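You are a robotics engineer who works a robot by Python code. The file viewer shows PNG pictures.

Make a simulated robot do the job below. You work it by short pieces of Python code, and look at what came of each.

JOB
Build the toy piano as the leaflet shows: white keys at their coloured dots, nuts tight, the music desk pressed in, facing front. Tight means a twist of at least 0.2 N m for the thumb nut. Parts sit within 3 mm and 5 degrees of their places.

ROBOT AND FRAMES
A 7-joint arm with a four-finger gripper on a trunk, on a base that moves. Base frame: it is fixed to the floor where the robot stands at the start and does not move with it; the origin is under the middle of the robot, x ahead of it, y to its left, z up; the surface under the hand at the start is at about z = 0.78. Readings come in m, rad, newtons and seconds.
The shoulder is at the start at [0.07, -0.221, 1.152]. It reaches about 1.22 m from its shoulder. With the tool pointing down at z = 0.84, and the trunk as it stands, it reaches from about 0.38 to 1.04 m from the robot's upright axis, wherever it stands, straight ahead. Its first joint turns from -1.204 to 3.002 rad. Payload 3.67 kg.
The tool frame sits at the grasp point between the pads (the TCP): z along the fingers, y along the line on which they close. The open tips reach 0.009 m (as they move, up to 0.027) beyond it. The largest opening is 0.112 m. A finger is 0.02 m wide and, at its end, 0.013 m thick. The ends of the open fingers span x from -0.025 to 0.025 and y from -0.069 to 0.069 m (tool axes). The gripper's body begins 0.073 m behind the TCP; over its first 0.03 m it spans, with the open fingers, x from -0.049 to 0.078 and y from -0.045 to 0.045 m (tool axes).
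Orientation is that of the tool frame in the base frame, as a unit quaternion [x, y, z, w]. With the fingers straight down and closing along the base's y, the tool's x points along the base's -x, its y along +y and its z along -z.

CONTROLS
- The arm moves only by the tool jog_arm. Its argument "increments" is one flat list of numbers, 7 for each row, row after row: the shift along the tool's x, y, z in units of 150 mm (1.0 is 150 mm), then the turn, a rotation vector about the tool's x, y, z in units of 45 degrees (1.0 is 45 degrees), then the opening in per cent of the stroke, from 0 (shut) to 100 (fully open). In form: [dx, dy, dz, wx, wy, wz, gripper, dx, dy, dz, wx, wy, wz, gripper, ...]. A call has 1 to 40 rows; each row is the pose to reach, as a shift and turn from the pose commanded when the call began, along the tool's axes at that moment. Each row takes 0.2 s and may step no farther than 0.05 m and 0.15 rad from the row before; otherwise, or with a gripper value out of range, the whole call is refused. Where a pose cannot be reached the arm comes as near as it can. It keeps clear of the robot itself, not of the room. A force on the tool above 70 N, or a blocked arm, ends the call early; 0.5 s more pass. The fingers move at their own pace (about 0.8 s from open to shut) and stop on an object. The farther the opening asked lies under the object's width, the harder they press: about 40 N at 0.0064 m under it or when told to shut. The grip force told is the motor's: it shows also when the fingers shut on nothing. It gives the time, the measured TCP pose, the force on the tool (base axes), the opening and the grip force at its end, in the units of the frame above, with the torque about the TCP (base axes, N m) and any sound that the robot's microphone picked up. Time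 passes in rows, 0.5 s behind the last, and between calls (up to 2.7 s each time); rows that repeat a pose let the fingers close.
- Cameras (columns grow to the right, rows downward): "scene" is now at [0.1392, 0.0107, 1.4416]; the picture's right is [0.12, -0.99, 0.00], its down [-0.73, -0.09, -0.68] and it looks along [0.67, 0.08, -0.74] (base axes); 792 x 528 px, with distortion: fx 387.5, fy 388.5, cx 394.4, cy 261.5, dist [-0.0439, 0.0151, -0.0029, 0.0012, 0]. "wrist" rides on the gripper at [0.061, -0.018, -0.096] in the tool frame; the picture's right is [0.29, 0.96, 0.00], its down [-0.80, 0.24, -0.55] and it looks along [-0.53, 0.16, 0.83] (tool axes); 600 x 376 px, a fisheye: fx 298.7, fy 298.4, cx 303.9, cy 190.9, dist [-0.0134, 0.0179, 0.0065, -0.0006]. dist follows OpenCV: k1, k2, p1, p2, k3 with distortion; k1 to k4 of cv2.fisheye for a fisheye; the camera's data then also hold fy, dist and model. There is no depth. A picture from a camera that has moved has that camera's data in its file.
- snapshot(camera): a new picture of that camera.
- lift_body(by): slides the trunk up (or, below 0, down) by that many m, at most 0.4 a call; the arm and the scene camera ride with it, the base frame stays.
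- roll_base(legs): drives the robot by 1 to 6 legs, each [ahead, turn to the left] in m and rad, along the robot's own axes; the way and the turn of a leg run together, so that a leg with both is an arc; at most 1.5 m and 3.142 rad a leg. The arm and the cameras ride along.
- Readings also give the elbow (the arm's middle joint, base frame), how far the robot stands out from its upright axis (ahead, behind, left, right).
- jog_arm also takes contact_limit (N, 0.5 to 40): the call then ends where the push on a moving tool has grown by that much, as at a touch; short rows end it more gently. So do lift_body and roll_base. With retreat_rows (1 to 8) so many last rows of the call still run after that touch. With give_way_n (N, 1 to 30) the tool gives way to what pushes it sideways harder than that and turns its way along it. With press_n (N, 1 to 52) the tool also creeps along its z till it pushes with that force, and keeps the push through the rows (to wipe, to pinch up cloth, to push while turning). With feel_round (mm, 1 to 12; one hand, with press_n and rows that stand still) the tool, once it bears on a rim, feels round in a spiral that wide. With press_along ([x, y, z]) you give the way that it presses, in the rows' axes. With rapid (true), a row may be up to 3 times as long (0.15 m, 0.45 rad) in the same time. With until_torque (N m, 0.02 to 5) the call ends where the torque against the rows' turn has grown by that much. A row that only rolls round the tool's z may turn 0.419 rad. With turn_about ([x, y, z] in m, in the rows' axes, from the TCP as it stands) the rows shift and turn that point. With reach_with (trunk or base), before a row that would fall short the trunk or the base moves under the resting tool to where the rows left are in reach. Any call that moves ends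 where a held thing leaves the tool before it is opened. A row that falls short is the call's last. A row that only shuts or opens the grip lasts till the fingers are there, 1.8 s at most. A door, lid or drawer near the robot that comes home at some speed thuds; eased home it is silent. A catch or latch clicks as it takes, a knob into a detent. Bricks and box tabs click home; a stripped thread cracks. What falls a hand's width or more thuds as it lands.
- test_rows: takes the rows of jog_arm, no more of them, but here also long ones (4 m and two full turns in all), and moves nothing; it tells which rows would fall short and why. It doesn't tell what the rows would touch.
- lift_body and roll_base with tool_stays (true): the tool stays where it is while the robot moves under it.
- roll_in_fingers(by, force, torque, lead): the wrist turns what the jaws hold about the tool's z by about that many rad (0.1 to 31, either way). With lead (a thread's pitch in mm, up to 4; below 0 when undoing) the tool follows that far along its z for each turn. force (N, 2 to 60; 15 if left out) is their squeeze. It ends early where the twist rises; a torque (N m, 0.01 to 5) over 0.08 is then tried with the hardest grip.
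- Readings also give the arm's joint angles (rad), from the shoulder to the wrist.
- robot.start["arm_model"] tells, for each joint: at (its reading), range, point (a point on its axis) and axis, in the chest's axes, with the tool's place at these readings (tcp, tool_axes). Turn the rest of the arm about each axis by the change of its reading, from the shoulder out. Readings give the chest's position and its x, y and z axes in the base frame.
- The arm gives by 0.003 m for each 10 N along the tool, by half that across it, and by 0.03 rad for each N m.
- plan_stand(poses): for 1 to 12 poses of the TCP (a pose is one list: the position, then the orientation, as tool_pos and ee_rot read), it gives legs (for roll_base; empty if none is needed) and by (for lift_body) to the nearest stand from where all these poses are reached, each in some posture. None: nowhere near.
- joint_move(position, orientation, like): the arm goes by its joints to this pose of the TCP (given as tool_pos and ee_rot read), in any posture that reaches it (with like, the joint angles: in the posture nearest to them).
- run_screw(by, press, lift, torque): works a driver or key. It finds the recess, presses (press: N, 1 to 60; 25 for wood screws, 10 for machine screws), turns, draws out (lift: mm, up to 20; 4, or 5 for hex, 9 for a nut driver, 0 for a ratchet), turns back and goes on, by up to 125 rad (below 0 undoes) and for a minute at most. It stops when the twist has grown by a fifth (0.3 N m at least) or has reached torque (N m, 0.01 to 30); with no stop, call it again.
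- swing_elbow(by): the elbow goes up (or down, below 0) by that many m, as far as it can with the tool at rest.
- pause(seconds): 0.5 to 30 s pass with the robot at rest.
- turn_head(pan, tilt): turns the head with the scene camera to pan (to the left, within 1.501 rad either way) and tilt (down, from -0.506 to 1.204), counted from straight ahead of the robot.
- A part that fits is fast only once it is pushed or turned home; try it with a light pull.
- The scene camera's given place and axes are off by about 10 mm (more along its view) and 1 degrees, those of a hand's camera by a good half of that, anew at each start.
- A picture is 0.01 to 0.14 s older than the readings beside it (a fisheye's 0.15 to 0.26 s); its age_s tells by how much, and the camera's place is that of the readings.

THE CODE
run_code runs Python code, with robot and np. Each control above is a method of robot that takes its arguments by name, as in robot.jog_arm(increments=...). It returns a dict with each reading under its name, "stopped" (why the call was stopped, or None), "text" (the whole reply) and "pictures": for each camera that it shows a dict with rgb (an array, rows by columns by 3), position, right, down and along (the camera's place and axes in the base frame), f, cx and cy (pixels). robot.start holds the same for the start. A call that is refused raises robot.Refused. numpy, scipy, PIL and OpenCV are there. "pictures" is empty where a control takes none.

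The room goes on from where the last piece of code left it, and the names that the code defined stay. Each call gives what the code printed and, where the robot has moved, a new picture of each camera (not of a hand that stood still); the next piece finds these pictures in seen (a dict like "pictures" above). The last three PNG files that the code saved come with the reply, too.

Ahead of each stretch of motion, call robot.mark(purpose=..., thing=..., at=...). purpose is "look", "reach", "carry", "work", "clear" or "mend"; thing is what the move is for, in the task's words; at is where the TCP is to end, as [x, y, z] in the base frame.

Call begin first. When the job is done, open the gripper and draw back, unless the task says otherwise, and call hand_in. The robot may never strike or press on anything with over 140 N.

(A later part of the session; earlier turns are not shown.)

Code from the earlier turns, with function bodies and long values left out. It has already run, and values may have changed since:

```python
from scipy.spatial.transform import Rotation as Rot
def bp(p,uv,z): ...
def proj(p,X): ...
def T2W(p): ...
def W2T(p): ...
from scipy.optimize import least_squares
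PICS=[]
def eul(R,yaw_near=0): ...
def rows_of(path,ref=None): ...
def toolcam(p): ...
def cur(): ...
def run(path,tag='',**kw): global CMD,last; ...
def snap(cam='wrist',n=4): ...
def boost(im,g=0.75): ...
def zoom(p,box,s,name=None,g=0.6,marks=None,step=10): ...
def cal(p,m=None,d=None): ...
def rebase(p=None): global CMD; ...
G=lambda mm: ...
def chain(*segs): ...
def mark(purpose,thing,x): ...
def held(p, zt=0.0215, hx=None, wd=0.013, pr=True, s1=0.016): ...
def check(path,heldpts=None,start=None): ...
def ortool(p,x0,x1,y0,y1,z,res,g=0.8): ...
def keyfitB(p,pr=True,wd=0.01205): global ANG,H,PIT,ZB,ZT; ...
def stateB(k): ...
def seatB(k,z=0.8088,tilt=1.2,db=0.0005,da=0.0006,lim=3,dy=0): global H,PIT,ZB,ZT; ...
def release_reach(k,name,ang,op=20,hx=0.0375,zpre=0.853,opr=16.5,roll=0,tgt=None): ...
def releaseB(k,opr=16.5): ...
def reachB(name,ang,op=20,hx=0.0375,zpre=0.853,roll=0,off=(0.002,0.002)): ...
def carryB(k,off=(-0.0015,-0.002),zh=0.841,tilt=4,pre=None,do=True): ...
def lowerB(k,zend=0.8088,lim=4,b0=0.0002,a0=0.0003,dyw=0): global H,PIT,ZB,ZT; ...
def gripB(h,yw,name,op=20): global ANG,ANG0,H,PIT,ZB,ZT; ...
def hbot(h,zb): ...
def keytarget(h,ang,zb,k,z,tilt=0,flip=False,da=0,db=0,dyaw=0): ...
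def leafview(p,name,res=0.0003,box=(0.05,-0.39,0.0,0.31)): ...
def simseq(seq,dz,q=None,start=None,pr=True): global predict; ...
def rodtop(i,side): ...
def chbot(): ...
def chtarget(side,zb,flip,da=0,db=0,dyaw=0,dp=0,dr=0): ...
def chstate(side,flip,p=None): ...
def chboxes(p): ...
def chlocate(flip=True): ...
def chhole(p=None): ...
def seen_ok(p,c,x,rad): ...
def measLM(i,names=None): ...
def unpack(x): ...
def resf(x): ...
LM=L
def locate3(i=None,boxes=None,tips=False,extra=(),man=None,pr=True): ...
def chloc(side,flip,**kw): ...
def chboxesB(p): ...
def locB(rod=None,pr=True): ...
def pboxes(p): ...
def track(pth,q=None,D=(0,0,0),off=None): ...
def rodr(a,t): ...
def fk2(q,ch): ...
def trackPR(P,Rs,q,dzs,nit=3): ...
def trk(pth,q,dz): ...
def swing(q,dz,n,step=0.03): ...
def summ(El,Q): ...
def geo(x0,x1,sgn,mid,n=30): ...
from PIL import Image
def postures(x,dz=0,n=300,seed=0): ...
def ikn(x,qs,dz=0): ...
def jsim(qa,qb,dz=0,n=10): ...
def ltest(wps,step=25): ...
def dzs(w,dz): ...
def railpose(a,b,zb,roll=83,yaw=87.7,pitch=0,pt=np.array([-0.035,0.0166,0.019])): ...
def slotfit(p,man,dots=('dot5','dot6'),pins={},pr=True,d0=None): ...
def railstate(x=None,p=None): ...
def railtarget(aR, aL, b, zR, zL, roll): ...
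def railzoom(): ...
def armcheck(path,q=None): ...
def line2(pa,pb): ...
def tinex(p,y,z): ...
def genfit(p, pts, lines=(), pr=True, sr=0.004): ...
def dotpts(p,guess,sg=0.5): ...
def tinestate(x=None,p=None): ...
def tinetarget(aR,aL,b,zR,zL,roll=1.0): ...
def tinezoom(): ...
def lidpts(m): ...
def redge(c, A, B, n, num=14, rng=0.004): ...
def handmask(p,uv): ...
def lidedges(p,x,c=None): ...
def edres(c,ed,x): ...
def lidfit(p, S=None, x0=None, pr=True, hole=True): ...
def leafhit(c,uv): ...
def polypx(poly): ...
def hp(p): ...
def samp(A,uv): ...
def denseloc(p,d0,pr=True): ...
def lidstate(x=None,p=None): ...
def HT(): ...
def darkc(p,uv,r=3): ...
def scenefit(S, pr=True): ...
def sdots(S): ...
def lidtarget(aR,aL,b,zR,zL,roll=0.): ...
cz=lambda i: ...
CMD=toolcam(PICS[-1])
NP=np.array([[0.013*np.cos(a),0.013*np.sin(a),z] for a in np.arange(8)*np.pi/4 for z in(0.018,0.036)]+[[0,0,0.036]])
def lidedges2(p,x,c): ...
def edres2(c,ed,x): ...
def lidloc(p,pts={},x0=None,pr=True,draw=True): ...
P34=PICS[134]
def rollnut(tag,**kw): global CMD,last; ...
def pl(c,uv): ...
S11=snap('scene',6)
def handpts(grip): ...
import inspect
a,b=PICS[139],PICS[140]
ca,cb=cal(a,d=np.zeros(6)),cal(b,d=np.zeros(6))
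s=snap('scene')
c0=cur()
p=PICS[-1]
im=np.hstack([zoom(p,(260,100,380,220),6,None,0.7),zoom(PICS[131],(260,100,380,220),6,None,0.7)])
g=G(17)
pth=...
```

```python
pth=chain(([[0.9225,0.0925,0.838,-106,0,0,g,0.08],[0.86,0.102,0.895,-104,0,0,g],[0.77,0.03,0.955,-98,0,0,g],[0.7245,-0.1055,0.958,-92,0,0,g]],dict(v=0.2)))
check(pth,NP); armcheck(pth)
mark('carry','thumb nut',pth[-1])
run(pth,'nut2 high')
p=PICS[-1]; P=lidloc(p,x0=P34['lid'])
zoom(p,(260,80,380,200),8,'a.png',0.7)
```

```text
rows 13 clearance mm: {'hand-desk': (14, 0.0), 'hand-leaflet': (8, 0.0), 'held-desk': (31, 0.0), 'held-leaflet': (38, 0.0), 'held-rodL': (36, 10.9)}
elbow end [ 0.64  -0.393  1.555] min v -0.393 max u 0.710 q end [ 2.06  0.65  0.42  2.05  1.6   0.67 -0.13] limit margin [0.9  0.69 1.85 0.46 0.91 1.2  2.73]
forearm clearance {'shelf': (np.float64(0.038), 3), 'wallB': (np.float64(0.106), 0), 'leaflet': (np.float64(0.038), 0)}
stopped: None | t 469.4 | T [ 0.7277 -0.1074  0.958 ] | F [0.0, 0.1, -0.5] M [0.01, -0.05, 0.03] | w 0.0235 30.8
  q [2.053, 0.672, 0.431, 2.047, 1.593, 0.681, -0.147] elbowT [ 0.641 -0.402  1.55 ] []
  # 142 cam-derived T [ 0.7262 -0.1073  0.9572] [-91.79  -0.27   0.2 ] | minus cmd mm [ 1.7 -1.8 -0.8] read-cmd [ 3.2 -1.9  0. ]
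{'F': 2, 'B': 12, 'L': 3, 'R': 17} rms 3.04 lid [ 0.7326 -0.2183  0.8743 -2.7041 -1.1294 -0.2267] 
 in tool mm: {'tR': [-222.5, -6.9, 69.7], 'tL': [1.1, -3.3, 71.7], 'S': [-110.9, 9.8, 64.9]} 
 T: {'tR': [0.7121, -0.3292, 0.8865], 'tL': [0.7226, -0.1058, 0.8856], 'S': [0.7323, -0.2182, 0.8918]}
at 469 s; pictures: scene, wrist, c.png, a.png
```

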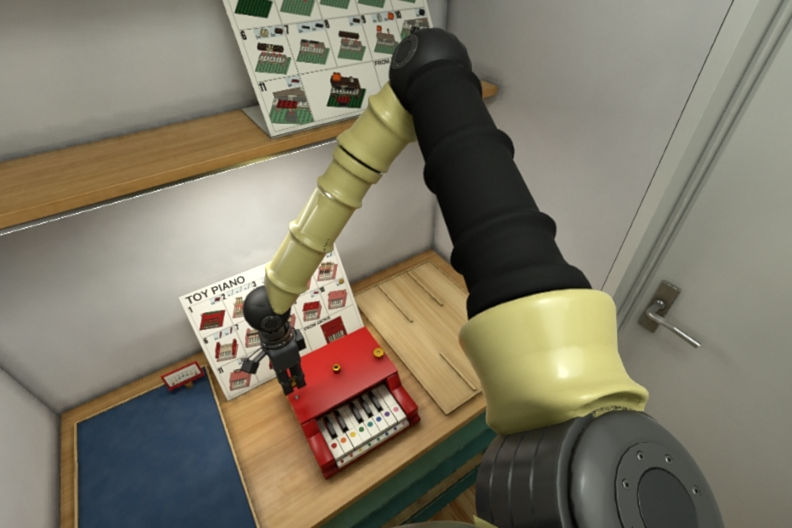

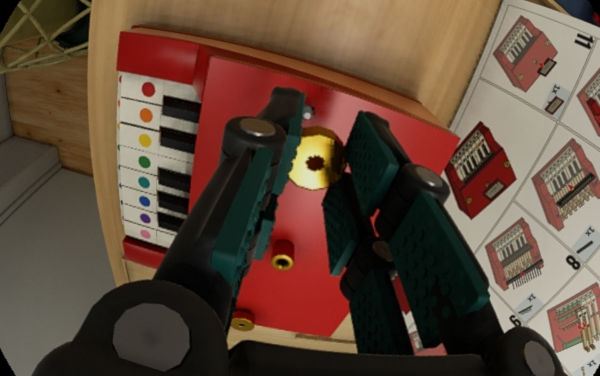

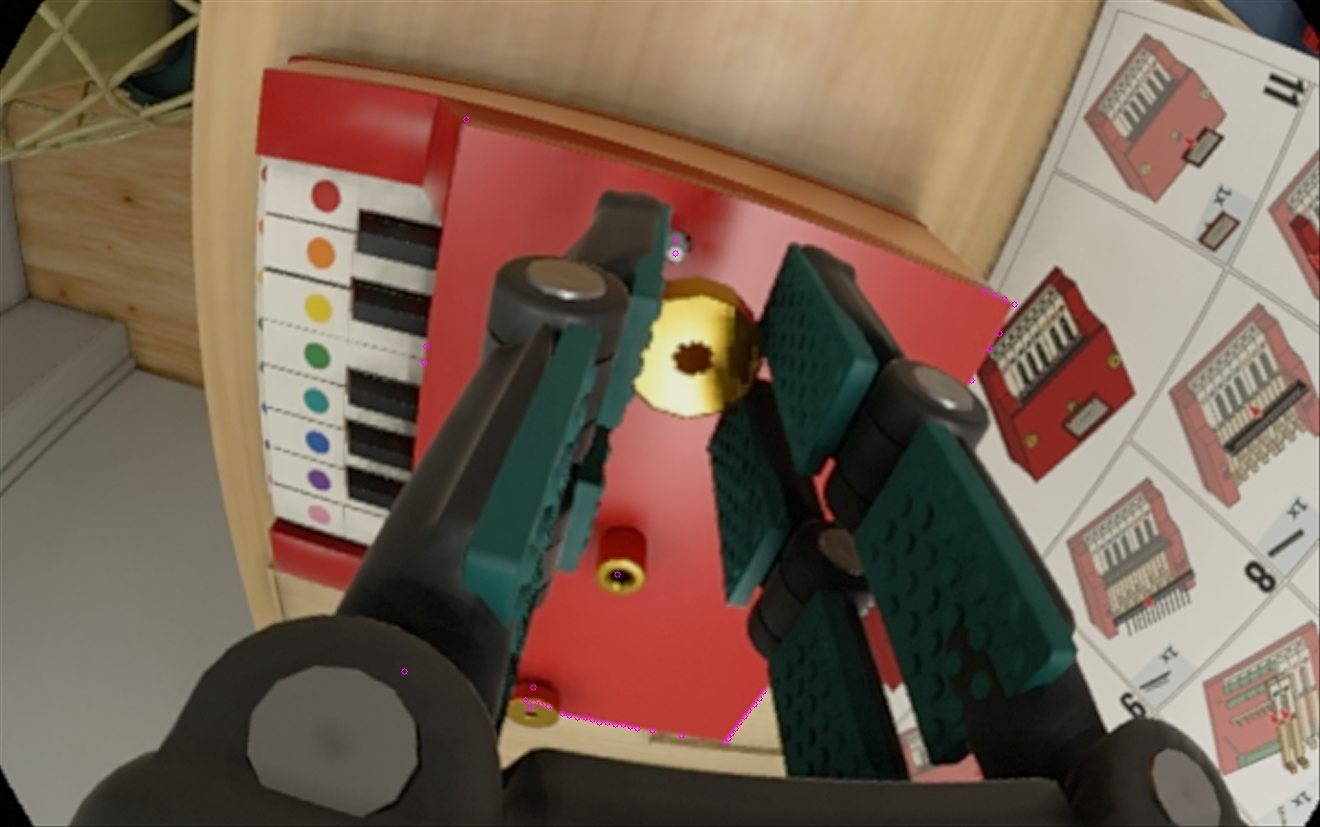

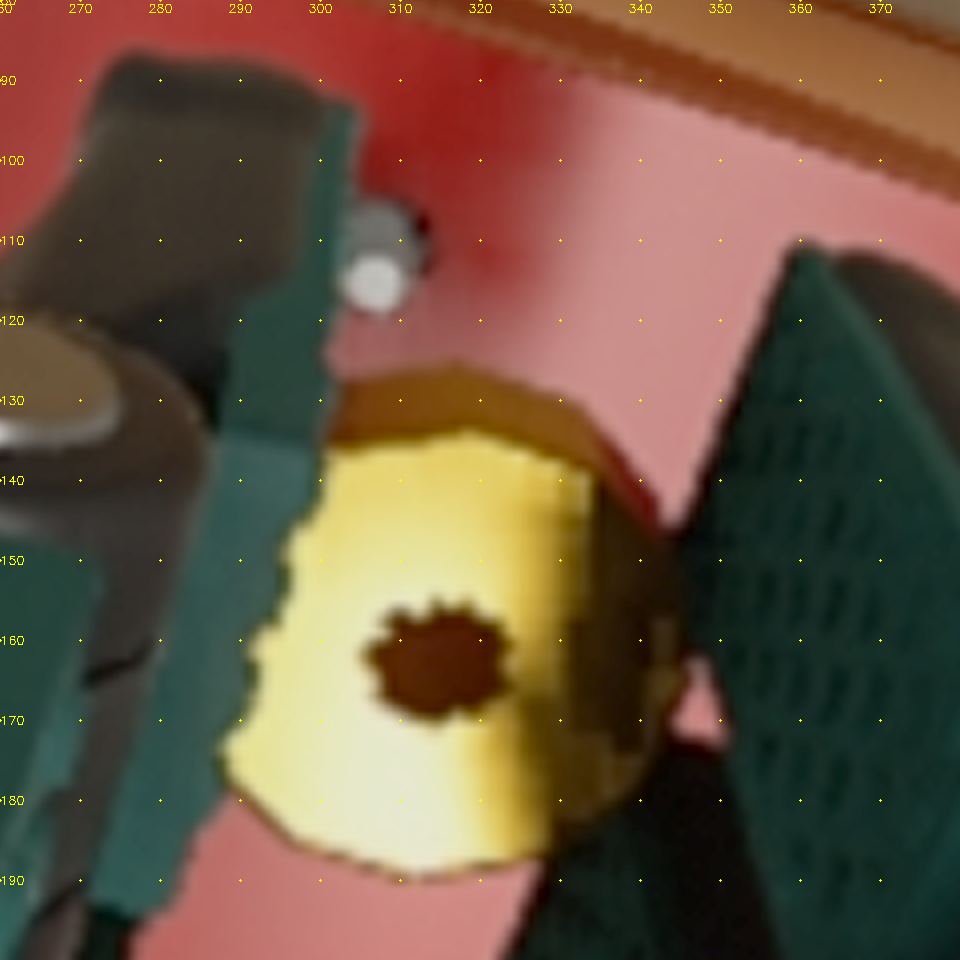

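```python
p=PICS[142]; c=cal(p,d=np.zeros(6)); t,R=toolcam(p)
for z in(0.8855,0.887,0.8885):
    X=bp(c,[[307.0,115.5]],z)[0]; print(z,W2T(X).round(4),((X-t)@R*1e3).round(1))
q=held(p); X=bp(q,[[314.6,162.8]],0.0187)[0]; print('nut in tool',(X*1e3).round(2))
im=np.hstack([zoom(p,(262,235,302,275),16,None,0.7,step=5),zoom(PICS[134],(280,125,350,195),640/70,None,0.7)[:640]]); Image.fromarray(im).save('a.png')
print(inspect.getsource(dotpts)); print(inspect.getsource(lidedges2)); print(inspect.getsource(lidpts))
```

```text
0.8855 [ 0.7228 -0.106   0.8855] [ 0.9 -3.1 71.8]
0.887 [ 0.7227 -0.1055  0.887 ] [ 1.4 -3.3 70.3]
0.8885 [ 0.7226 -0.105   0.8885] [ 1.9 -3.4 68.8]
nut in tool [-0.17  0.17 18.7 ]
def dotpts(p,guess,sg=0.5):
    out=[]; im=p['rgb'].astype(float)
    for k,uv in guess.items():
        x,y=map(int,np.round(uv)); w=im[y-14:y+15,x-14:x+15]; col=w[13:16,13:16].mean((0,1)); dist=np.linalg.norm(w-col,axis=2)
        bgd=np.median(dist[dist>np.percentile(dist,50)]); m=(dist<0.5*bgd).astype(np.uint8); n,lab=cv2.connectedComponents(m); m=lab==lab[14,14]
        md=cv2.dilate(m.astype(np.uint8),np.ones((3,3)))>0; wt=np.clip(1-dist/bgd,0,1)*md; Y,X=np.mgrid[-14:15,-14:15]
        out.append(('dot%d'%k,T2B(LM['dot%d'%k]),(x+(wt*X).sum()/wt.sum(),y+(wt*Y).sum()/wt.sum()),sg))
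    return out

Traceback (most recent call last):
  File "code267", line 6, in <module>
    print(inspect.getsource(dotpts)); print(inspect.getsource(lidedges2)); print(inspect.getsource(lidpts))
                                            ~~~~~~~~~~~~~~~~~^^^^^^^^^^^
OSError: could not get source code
at 469 s; pictures: a.png
```

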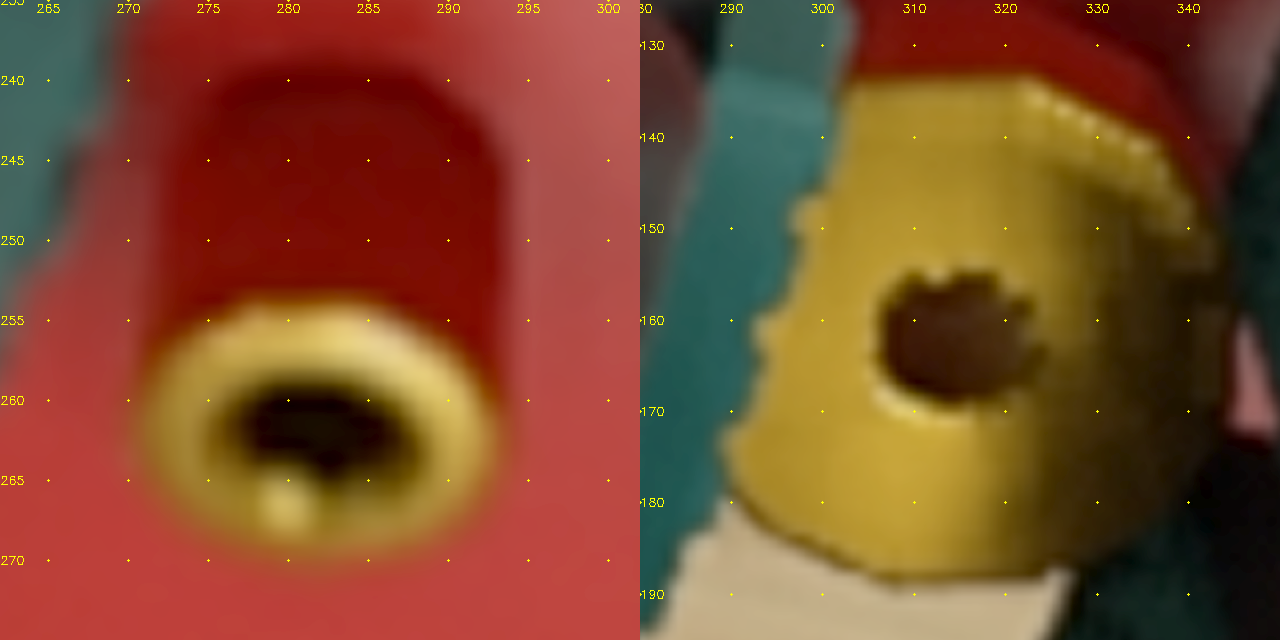

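```python
print(W2T(bp(c,[[282.0,261.7]],0.8925)[0]))
rebase(); 
pth=chain(([[0.7227,-0.1054,0.935,-92,0,0,g],[0.7227,-0.1054,0.9215,-92,0,0,g,0.04]],dict(v=0.08)))
mark('carry','thumb nut',pth[-1])
run(pth,'nut2 hover')
p=PICS[-1]
Image.fromarray(boost(p['rgb'],0.7)).resize((1200,752),Image.LANCZOS).save('b.png')
```

```text
[ 0.7335 -0.2182  0.8925]
stopped: None | t 470.7 | T [ 0.7233 -0.1053  0.9236] | F [-0.4, 0.1, -0.5] M [0.0, -0.03, -0.01] | w 0.0235 30.5
  q [1.998, 0.632, 0.414, 2.025, 1.534, 0.63, -0.072] elbowT [ 0.654 -0.38   1.535] []
  # 143 cam-derived T [ 0.7218 -0.1047  0.9218] [-92.38   0.02   0.02] | minus cmd mm [-0.9  0.7  0.3] read-cmd [0.6 0.1 2.1]
at 471 s; pictures: scene, wrist, b.png
```

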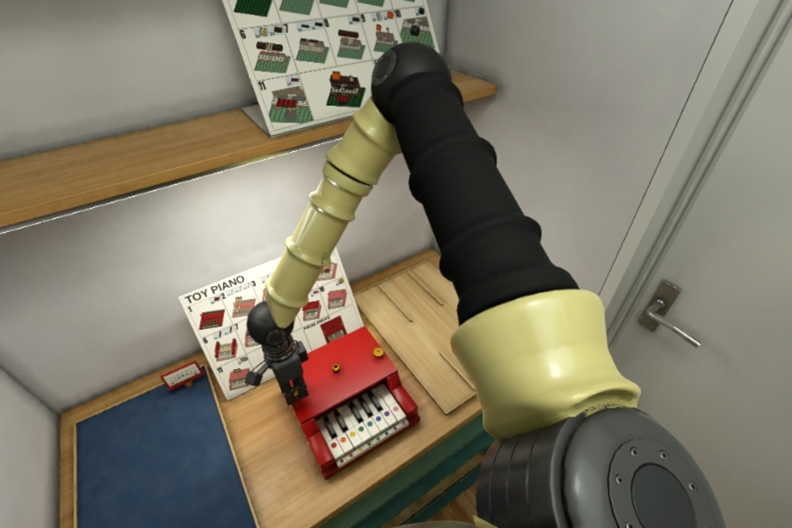

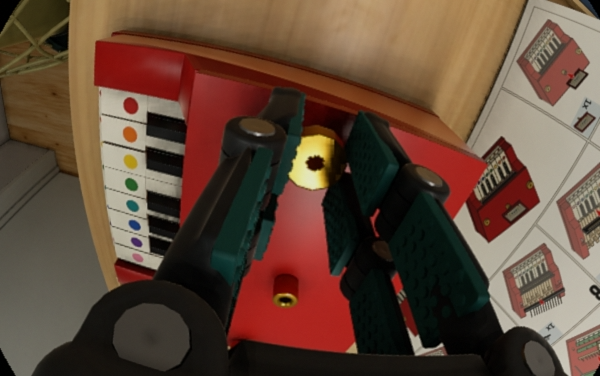

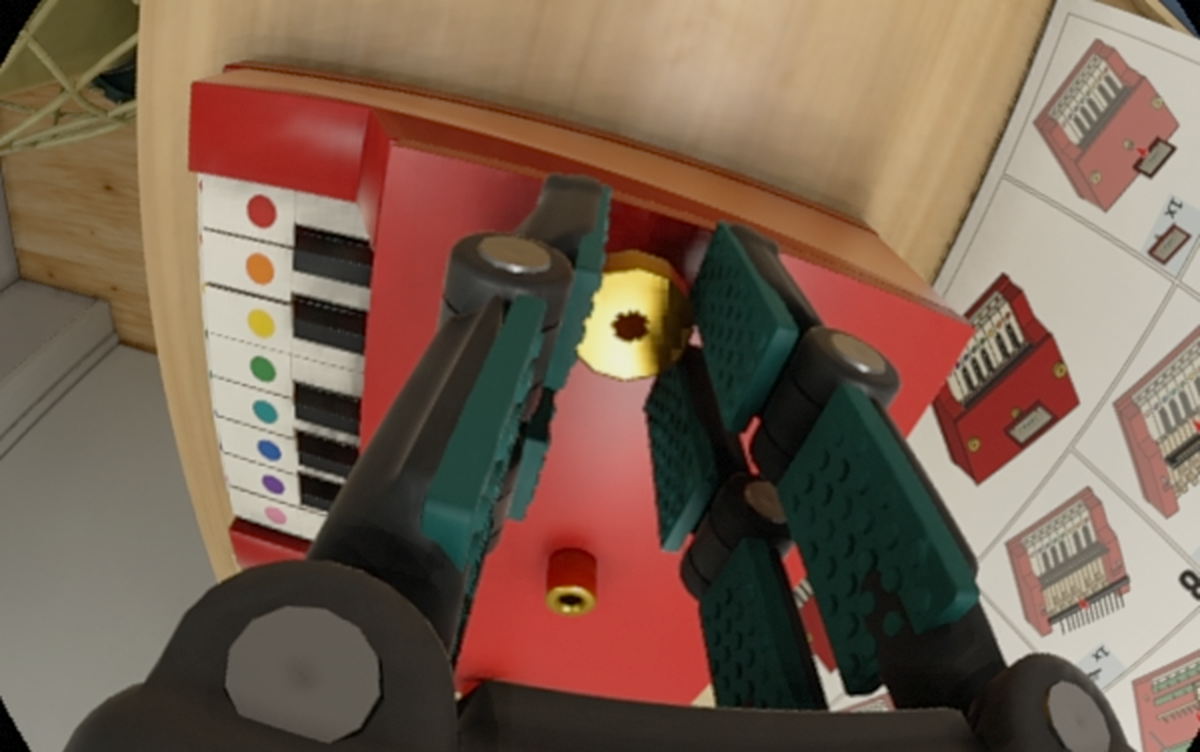

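```python
a,b=PICS[142],PICS[143]
def pair(boxes,s=12):
    rows=[]
    for p_,bs in zip((a,b),boxes):
        rows.append(np.hstack([zoom(p_,(x-15,y-15,x+15,y+15),s,None,0.7,step=5) for x,y in bs]))
    Image.fromarray(np.vstack(rows)).save('a.png')
pair([[(210,57),(460,138),(282,260),(120,32)],[(196,72),(486,163),(286,298),(96,42)]])
print(T2W([0,0,0]),LM['dot0'],LM['dot7'])
```

```text
[0. 0. 0.] [ 0.5957 -0.1268  0.8227] [ 0.5881 -0.2951  0.8227]
at 471 s; pictures: a.png
```

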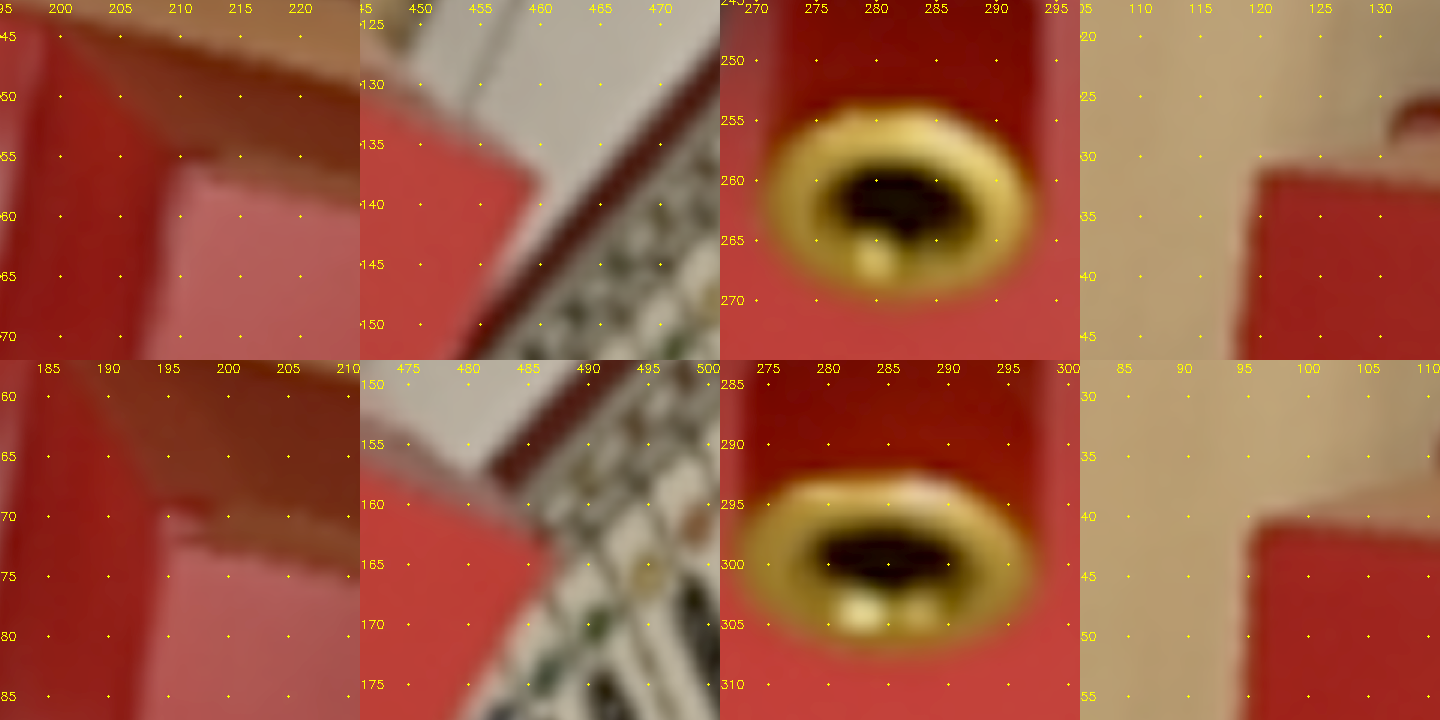

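```python
ca=cal(a,d=np.zeros(6))
da=dotpts(a,{0:(148,89),1:(146,115),2:(145,140),3:(144,162),4:(144,182),5:(144,200),6:(145,218)})
db=dotpts(b,{0:(131,105),1:(130,134),2:(131,162),3:(131,184),4:(133,205),5:(135,225),6:(137,241)})
ua=[(209.7,56.6),(460.6,137.8),(282.0,261.7)]+[d[2] for d in da]; ub=[(194.5,71.6),(487.6,163.2),(285.0,299.8)]+[d[2] for d in db]
def relloc(ca,ua,zs,b,ub,sg=None):
    X=np.array([bp(ca,[u],z)[0] for u,z in zip(ua,zs)]); ub=np.array(ub); sg=np.ones(len(ub))*0.3 if sg is None else np.array(sg)
    def f(d): return np.r_[((proj(cal(b,d=d),X)-ub)/sg[:,None]).ravel(),d[:3]/0.003,d[3:]/0.004]
    r=least_squares(f,np.zeros(6),x_scale=[1e-3]*3+[1e-2]*3); t,R=toolcam(b)
    print('res',(r.fun[:-6].reshape(-1,2)*sg[:,None]).round(1).tolist(),'d',(W2T(r.x[:3])*1e3).round(1),np.degrees(r.x[3:]).round(2))
    return t+r.x[:3],Rot.from_rotvec(r.x[3:]).as_matrix()@R
for zd in(0.8227,0.824,0.8255):
    t,R=relloc(ca,ua,[0.875,0.875,0.8925]+[zd]*7,b,ub,[0.4,0.3,0.3]+[0.4]*7)
    rod=bp(ca,[[307.0,115.5]],0.887)[0]; print(zd,((rod-t)@R*1e3).round(1),W2T(t).round(4))
```

```text
res [[-0.3, 0.3], [0.1, 0.0], [0.1, -0.1], [0.3, -0.1], [0.2, -0.1], [0.0, -0.1], [0.0, 0.0], [-0.1, -0.0], [-0.1, 0.0], [-0.2, 0.1]] d [ 0.8 -1.2  1.1] [ 0.16 -0.05  0.09]
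0.8227 [ 0.4  0.  35.9] [ 0.7226 -0.1059  0.9229]
res [[-0.3, 0.2], [0.1, 0.0], [0.1, -0.2], [0.2, -0.1], [0.2, -0.1], [0.0, -0.1], [0.0, 0.1], [-0.1, -0.0], [-0.1, 0.1], [-0.2, 0.1]] d [ 0.9 -1.2  1.1] [ 0.13 -0.02  0.1 ]
0.824 [ 0.4  0.  35.9] [ 0.7226 -0.1059  0.9229]
res [[-0.3, 0.2], [0.1, 0.1], [0.1, -0.3], [0.2, -0.1], [0.2, -0.1], [0.0, -0.1], [0.0, 0.1], [-0.1, 0.0], [-0.1, 0.1], [-0.2, 0.2]] d [ 0.9 -1.2  1.1] [0.1  0.01 0.1 ]
0.8255 [ 0.4  0.  35.9] [ 0.7227 -0.1059  0.9229]
at 471 s; pictures: none, as the robot has not moved
```

```python
rebase(); c0=cur(); print(c0)
tg=c0[:2]+np.array([-0.00015,0.0005])
pth=chain(([[tg[0],tg[1],c0[2]-0.003,-92.3,0,0,g],[tg[0],tg[1],c0[2]-0.0145,-92.3,0,0,g]],dict(v=0.012)))
mark('carry','thumb nut',pth[-1])
run(pth,'nut2 on',contact_limit=3)
p=PICS[-1]
im=np.hstack([zoom(p,(260,100,380,220),6,None,0.7),zoom(PICS[135],(260,100,380,220),6,None,0.7)]); Image.fromarray(im).save('a.png')
```

```text
[  0.7218  -0.1047   0.9218 -92.3795   0.0166   0.0249  15.1515]
stopped: stopped in row 5: the force on the tool changed by as much as was asked; the commanded pose now lies on the row's line, as far along as the tool got | t 472.2 | T [ 0.7245 -0.1048  0.917 ] | F [0.5, 0.1, -0.1] M [0.0, -0.02, 0.03] | w 0.0235 31.0
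  q [1.988, 0.628, 0.414, 2.018, 1.529, 0.625, -0.068] elbowT [ 0.658 -0.379  1.532] []
time_s: 472.2
tool_pos: [0.7244, 0.1053, 0.917]
ee_rot: [0.615, 0.788, 0.0, -0.001]
force: [0.5, 0.1, -0.1]
moment: [0.0, -0.02, 0.03]
gripper_width: 0.0235
gripper_force: 31.0
joint angles: [1.988, 0.628, 0.414, 2.018, 1.529, 0.625, -0.068]
elbow: [0.739, -0.1766, 1.5318]
joints allow a turn about the tool's z of: [3.142, -2.793]
trunk travel left (down, up): [-0.834, 0.006]
robot x, y, heading: [0.0612, 0.0179, 0.54]
stands out: [0.672, 0.28, 0.3, 0.611]
chest position: [0.0633, 0.017, 1.3862]
chest axes: [[0.856, 0.5169, -0.0001], [-0.5169, 0.856, 0.0005], [0.0004, -0.0003, 1.0]]
head pan, tilt: [-0.852, 0.7]
stopped in row 5: the force on the tool changed by as much as was asked; the commanded pose now lies on the row's line, as far along as the tool got
  # 144 cam-derived T [ 0.7235 -0.1049  0.9161] [-92.29  -0.08   0.01] | minus cmd mm [0. 0. 0.] read-cmd [1.  0.1 0.9]
at 472 s; pictures: scene, wrist, a.png
```

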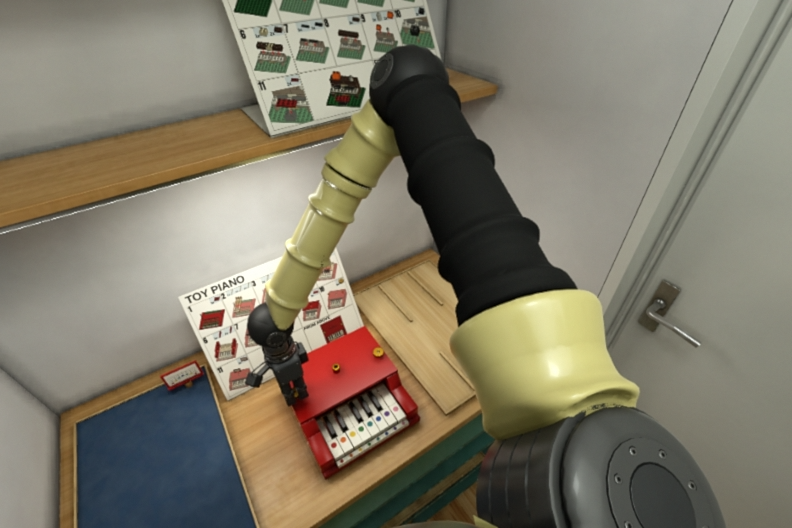

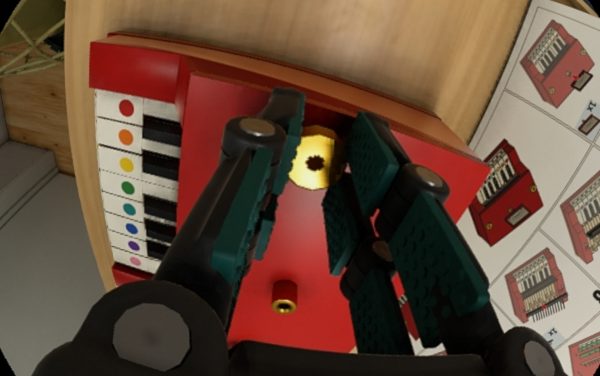

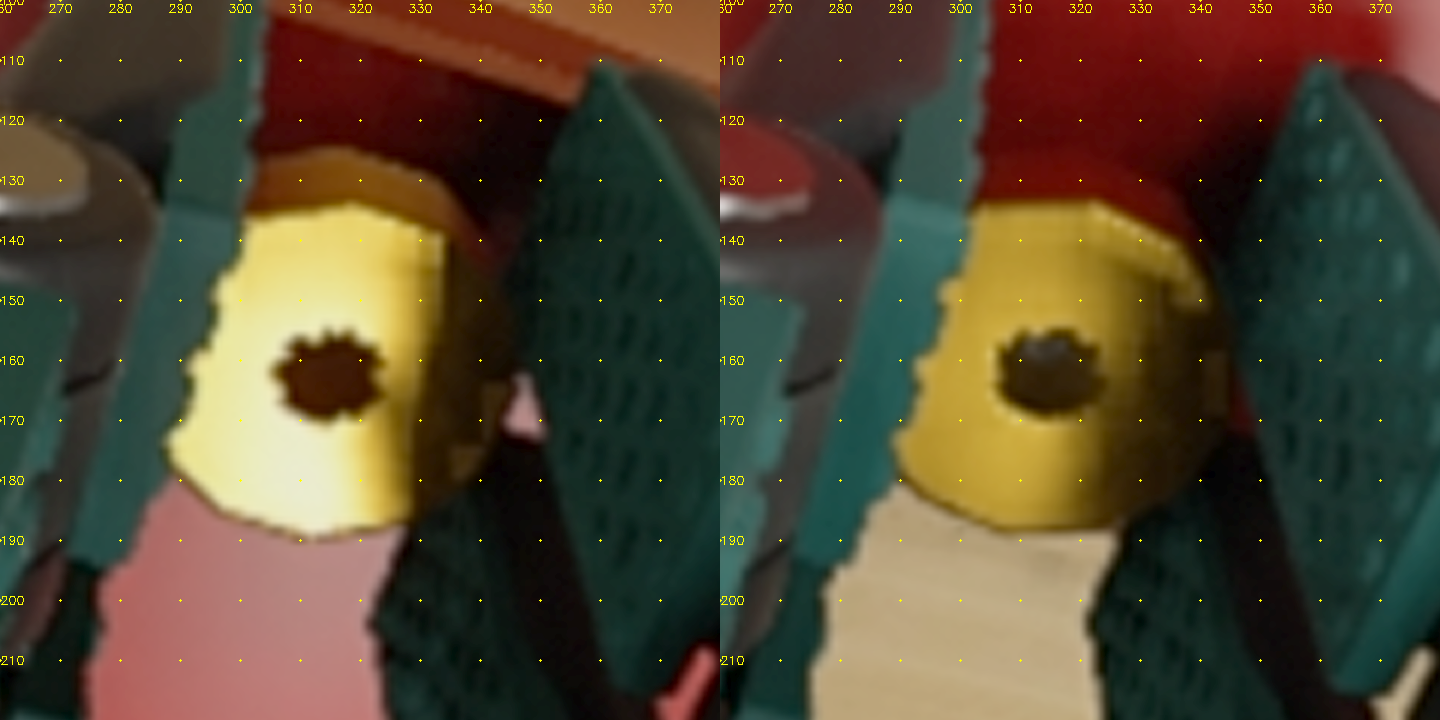

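```python
a0=PICS[142]; a,b=PICS[143],PICS[144]
pair([[(196,72),(486,163),(286,298),(96,42)],[(191,74),(489,166),(285,304),(91,42)]])
```

```text
at 472 s; pictures: a.png
```

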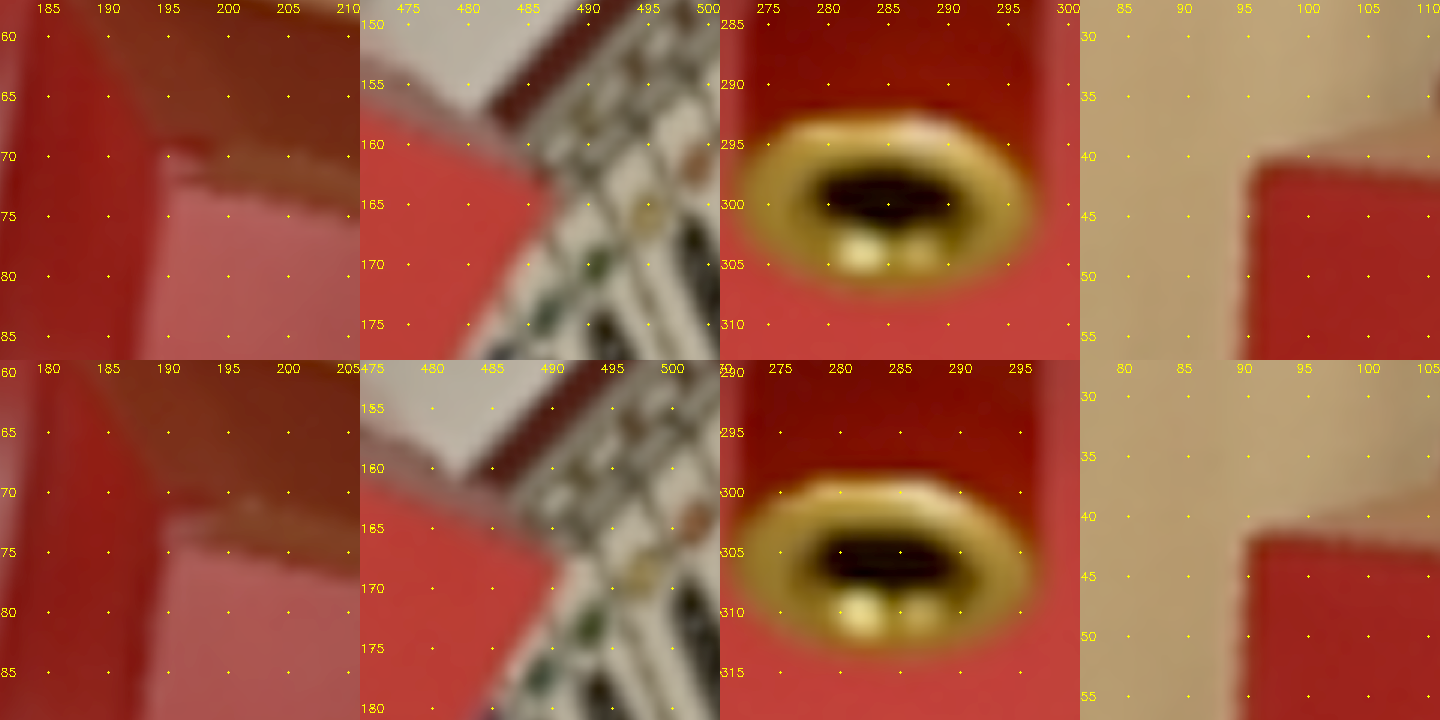

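```python
db=dotpts(b,{0:(126,107),1:(126,137),2:(126,165),3:(128,188),4:(130,209),5:(132,229),6:(134,246)})
ub=[(189.9,74.3),(491.5,167.0),(283.8,306.2)]+[d[2] for d in db]
t,R=relloc(ca,ua,[0.875,0.875,0.8925]+[0.8227]*7,b,ub,[0.4,0.3,0.3]+[0.4]*7)
print(((rod-t)@R*1e3).round(1),W2T(t).round(4))
q=held(b); print((bp(q,[[314.6,162.7]],0.0187)[0]*1e3).round(2))
```

```text
res [[-0.6, -0.3], [-0.1, 0.3], [0.3, -0.2], [0.3, -0.1], [0.2, -0.1], [0.1, 0.0], [0.0, 0.0], [-0.1, 0.1], [-0.1, 0.1], [-0.1, 0.2]] d [-0.4 -1.1  1.4] [ 0.11 -0.12 -0.  ]
[ 0.5 -0.4 30.5] [ 0.723  -0.106   0.9175]
[-0.13  0.15 18.7 ]
at 472 s; pictures: none, as the robot has not moved
```

```python
rebase(); c0=cur(); print(c0)
tg=c0[:2]+np.array([-0.0008,0.0007])
pth=np.array([[tg[0],tg[1],c0[2]+0.0003,-92.3,0,0,g],[tg[0],tg[1],c0[2]-0.0003,-92.3,0,0,g]]+[[tg[0],tg[1],c0[2]-d,-92.3,0,0,g] for d in(0.0015,0.003,0.0045,0.006,0.0075,0.009)])
mark('carry','thumb nut',pth[-1])
run(pth,'nut2 on2',contact_limit=5)
p=PICS[-1]
im=np.hstack([zoom(p,(260,100,380,220),6,None,0.7),zoom(PICS[135],(260,100,380,220),6,None,0.7)]); Image.fromarray(im).save('a.png')
```

```text
[  0.7235  -0.1049   0.9161 -92.287   -0.0761   0.0142  15.1515]
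stopped: stopped in row 4: the force on the tool changed by as much as was asked; the commanded pose now lies on the row's line, as far along as the tool got | t 473.6 | T [ 0.724  -0.1054  0.9164] | F [1.6, -1.6, -0.5] M [-0.01, -0.05, -0.01] | w 0.0235 30.6
  q [1.988, 0.625, 0.414, 2.019, 1.522, 0.625, -0.061] elbowT [ 0.656 -0.376  1.529] []
time_s: 473.6
tool_pos: [0.7241, 0.1046, 0.9164]
ee_rot: [0.615, 0.788, 0.001, 0.0]
force: [1.6, -1.6, -0.5]
moment: [-0.01, -0.05, -0.01]
gripper_width: 0.0235
gripper_force: 30.6
joint angles: [1.988, 0.625, 0.414, 2.019, 1.522, 0.625, -0.061]
elbow: [0.7355, -0.1746, 1.5294]
joints allow a turn about the tool's z of: [3.142, -2.793]
trunk travel left (down, up): [-0.834, 0.006]
robot x, y, heading: [0.0613, 0.0179, 0.54]
stands out: [0.671, 0.28, 0.3, 0.61]
chest position: [0.0636, 0.0168, 1.3862]
chest axes: [[0.856, 0.517, -0.0003], [-0.517, 0.856, 0.0008], [0.0006, -0.0005, 1.0]]
head pan, tilt: [-0.852, 0.7]
stopped in row 4: the force on the tool changed by as much as was asked; the commanded pose now lies on the row's line, as far along as the tool got
  # 145 cam-derived T [ 0.7215 -0.1045  0.917 ] [-92.37   0.09  -0.12] | minus cmd mm [0. 0. 0.] read-cmd [ 2.5 -0.9 -0.6]
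at 474 s; pictures: scene, wrist, a.png
```

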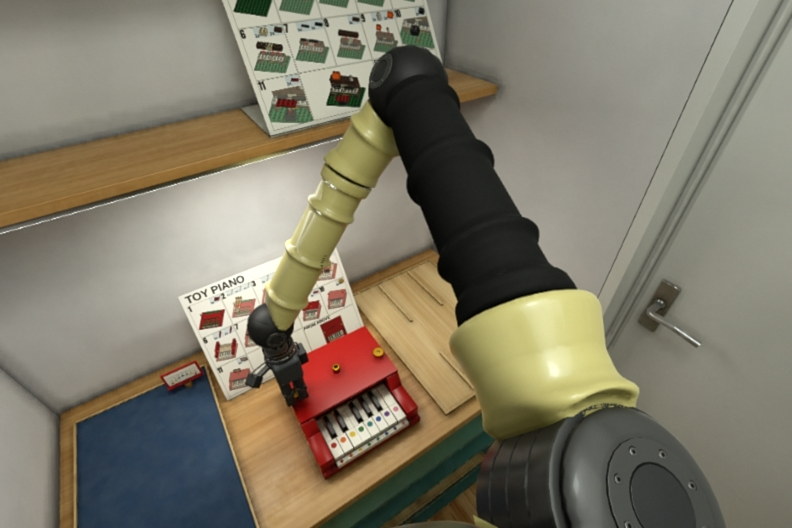

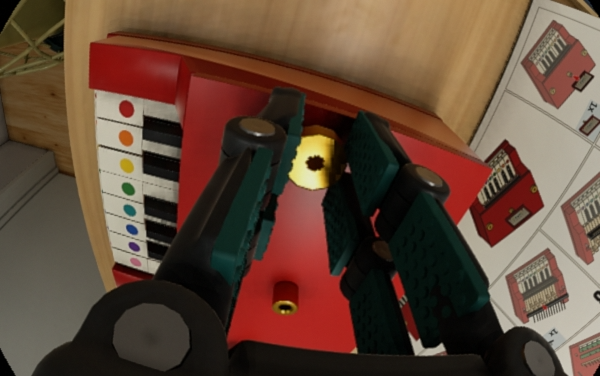

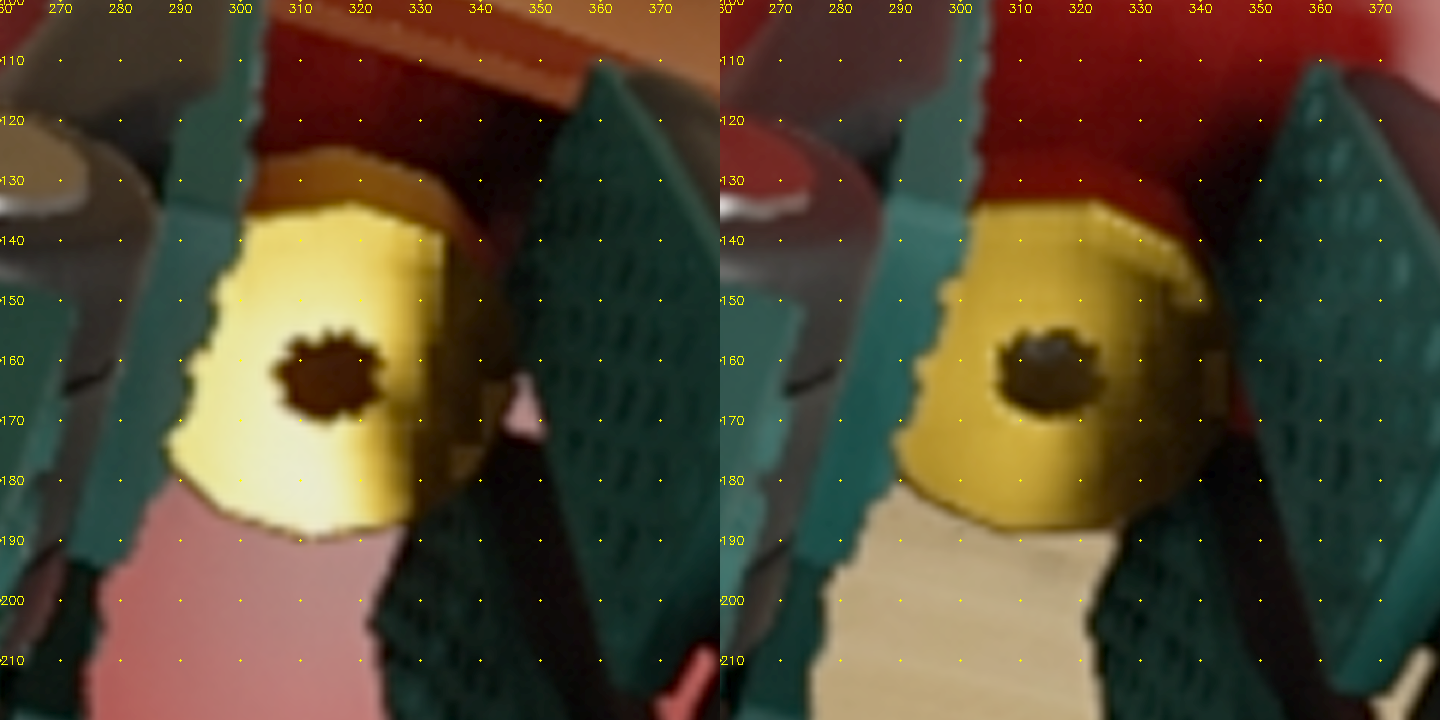

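```python
r=robot.pause(seconds=2); print(W2T(np.array(r['force'])).round(2),W2T(np.array(r['moment'])).round(3),W2T(np.array(r['tool_pos'])).round(4))
a,b=PICS[144],PICS[145]
pair([[(191,74),(489,166),(285,304),(91,42)],[(191,74),(489,166),(285,304),(91,42)]])
```

```text
[ 1.91 -4.11  0.6 ] [-0.165 -0.066 -0.03 ] [ 0.724  -0.1052  0.9161]
at 476 s; pictures: scene, wrist, a.png
```

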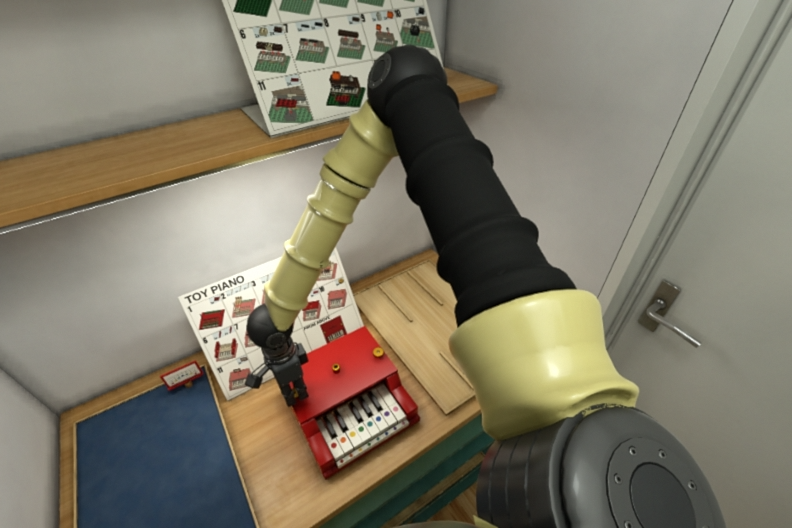

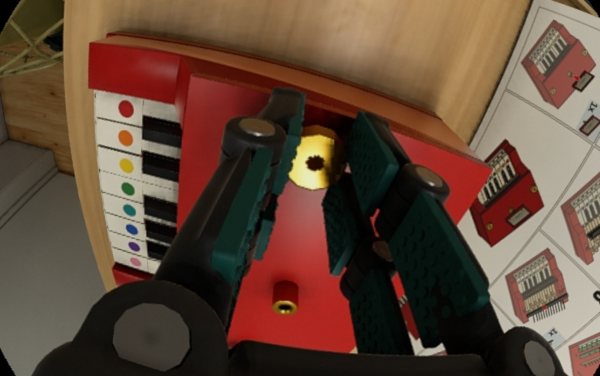

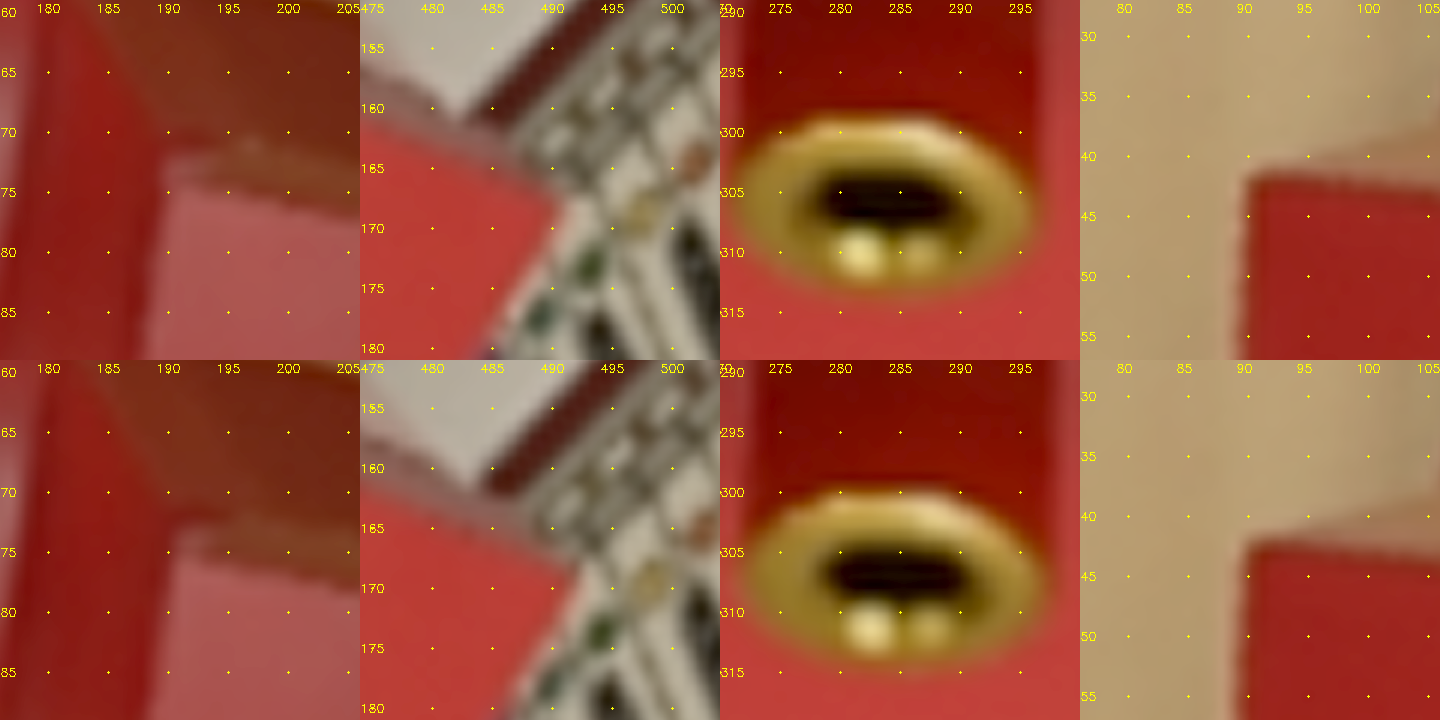

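```python
c0=cur(); print(c0)
tg=c0[:2]+np.array([0.0004,-0.0008])
pth=np.array([[tg[0],tg[1],c0[2]-d,c0[3],c0[4],c0[5],g] for d in(0.0,0.001,0.0025,0.004,0.0055,0.007,0.0085)])
mark('carry','thumb nut',pth[-1])
run(pth,'nut2 on3',contact_limit=7)
p=PICS[-1]
im=np.hstack([zoom(p,(260,100,380,220),6,None,0.7),zoom(PICS[135],(260,100,380,220),6,None,0.7)]); Image.fromarray(im).save('a.png')
```

```text
[  0.7215  -0.1045   0.917  -92.3662   0.0873  -0.122   15.1515]
stopped: stopped in row 6: the force on the tool changed by as much as was asked; the commanded pose now lies on the row's line, as far along as the tool got | t 477.4 | T [ 0.7231 -0.1052  0.9113] | F [2.3, -0.3, -1.2] M [0.0, -0.08, 0.03] | w 0.0235 31.4
  q [1.977, 0.623, 0.412, 2.014, 1.511, 0.618, -0.054] elbowT [ 0.659 -0.378  1.527] []
time_s: 477.4
tool_pos: [0.7232, 0.1045, 0.9113]
ee_rot: [0.614, 0.789, 0.001, 0.001]
force: [2.3, -0.3, -1.2]
moment: [0.0, -0.08, 0.03]
gripper_width: 0.0235
gripper_force: 31.4
joint angles: [1.977, 0.623, 0.412, 2.014, 1.511, 0.618, -0.054]
elbow: [0.7392, -0.1751, 1.527]
joints allow a turn about the tool's z of: [3.142, -2.793]
trunk travel left (down, up): [-0.834, 0.006]
robot x, y, heading: [0.0613, 0.0179, 0.54]
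stands out: [0.67, 0.28, 0.3, 0.609]
chest position: [0.0636, 0.0169, 1.3861]
chest axes: [[0.856, 0.517, -0.0004], [-0.517, 0.856, 0.0007], [0.0006, -0.0004, 1.0]]
head pan, tilt: [-0.852, 0.7]
stopped in row 6: the force on the tool changed by as much as was asked; the commanded pose now lies on the row's line, as far along as the tool got
  # 146 cam-derived T [ 0.7235 -0.1052  0.9118] [-92.4    0.01  -0.15] | minus cmd mm [0. 0. 0.] read-cmd [-0.4  0.  -0.5]
at 477 s; pictures: scene, wrist, a.png
```

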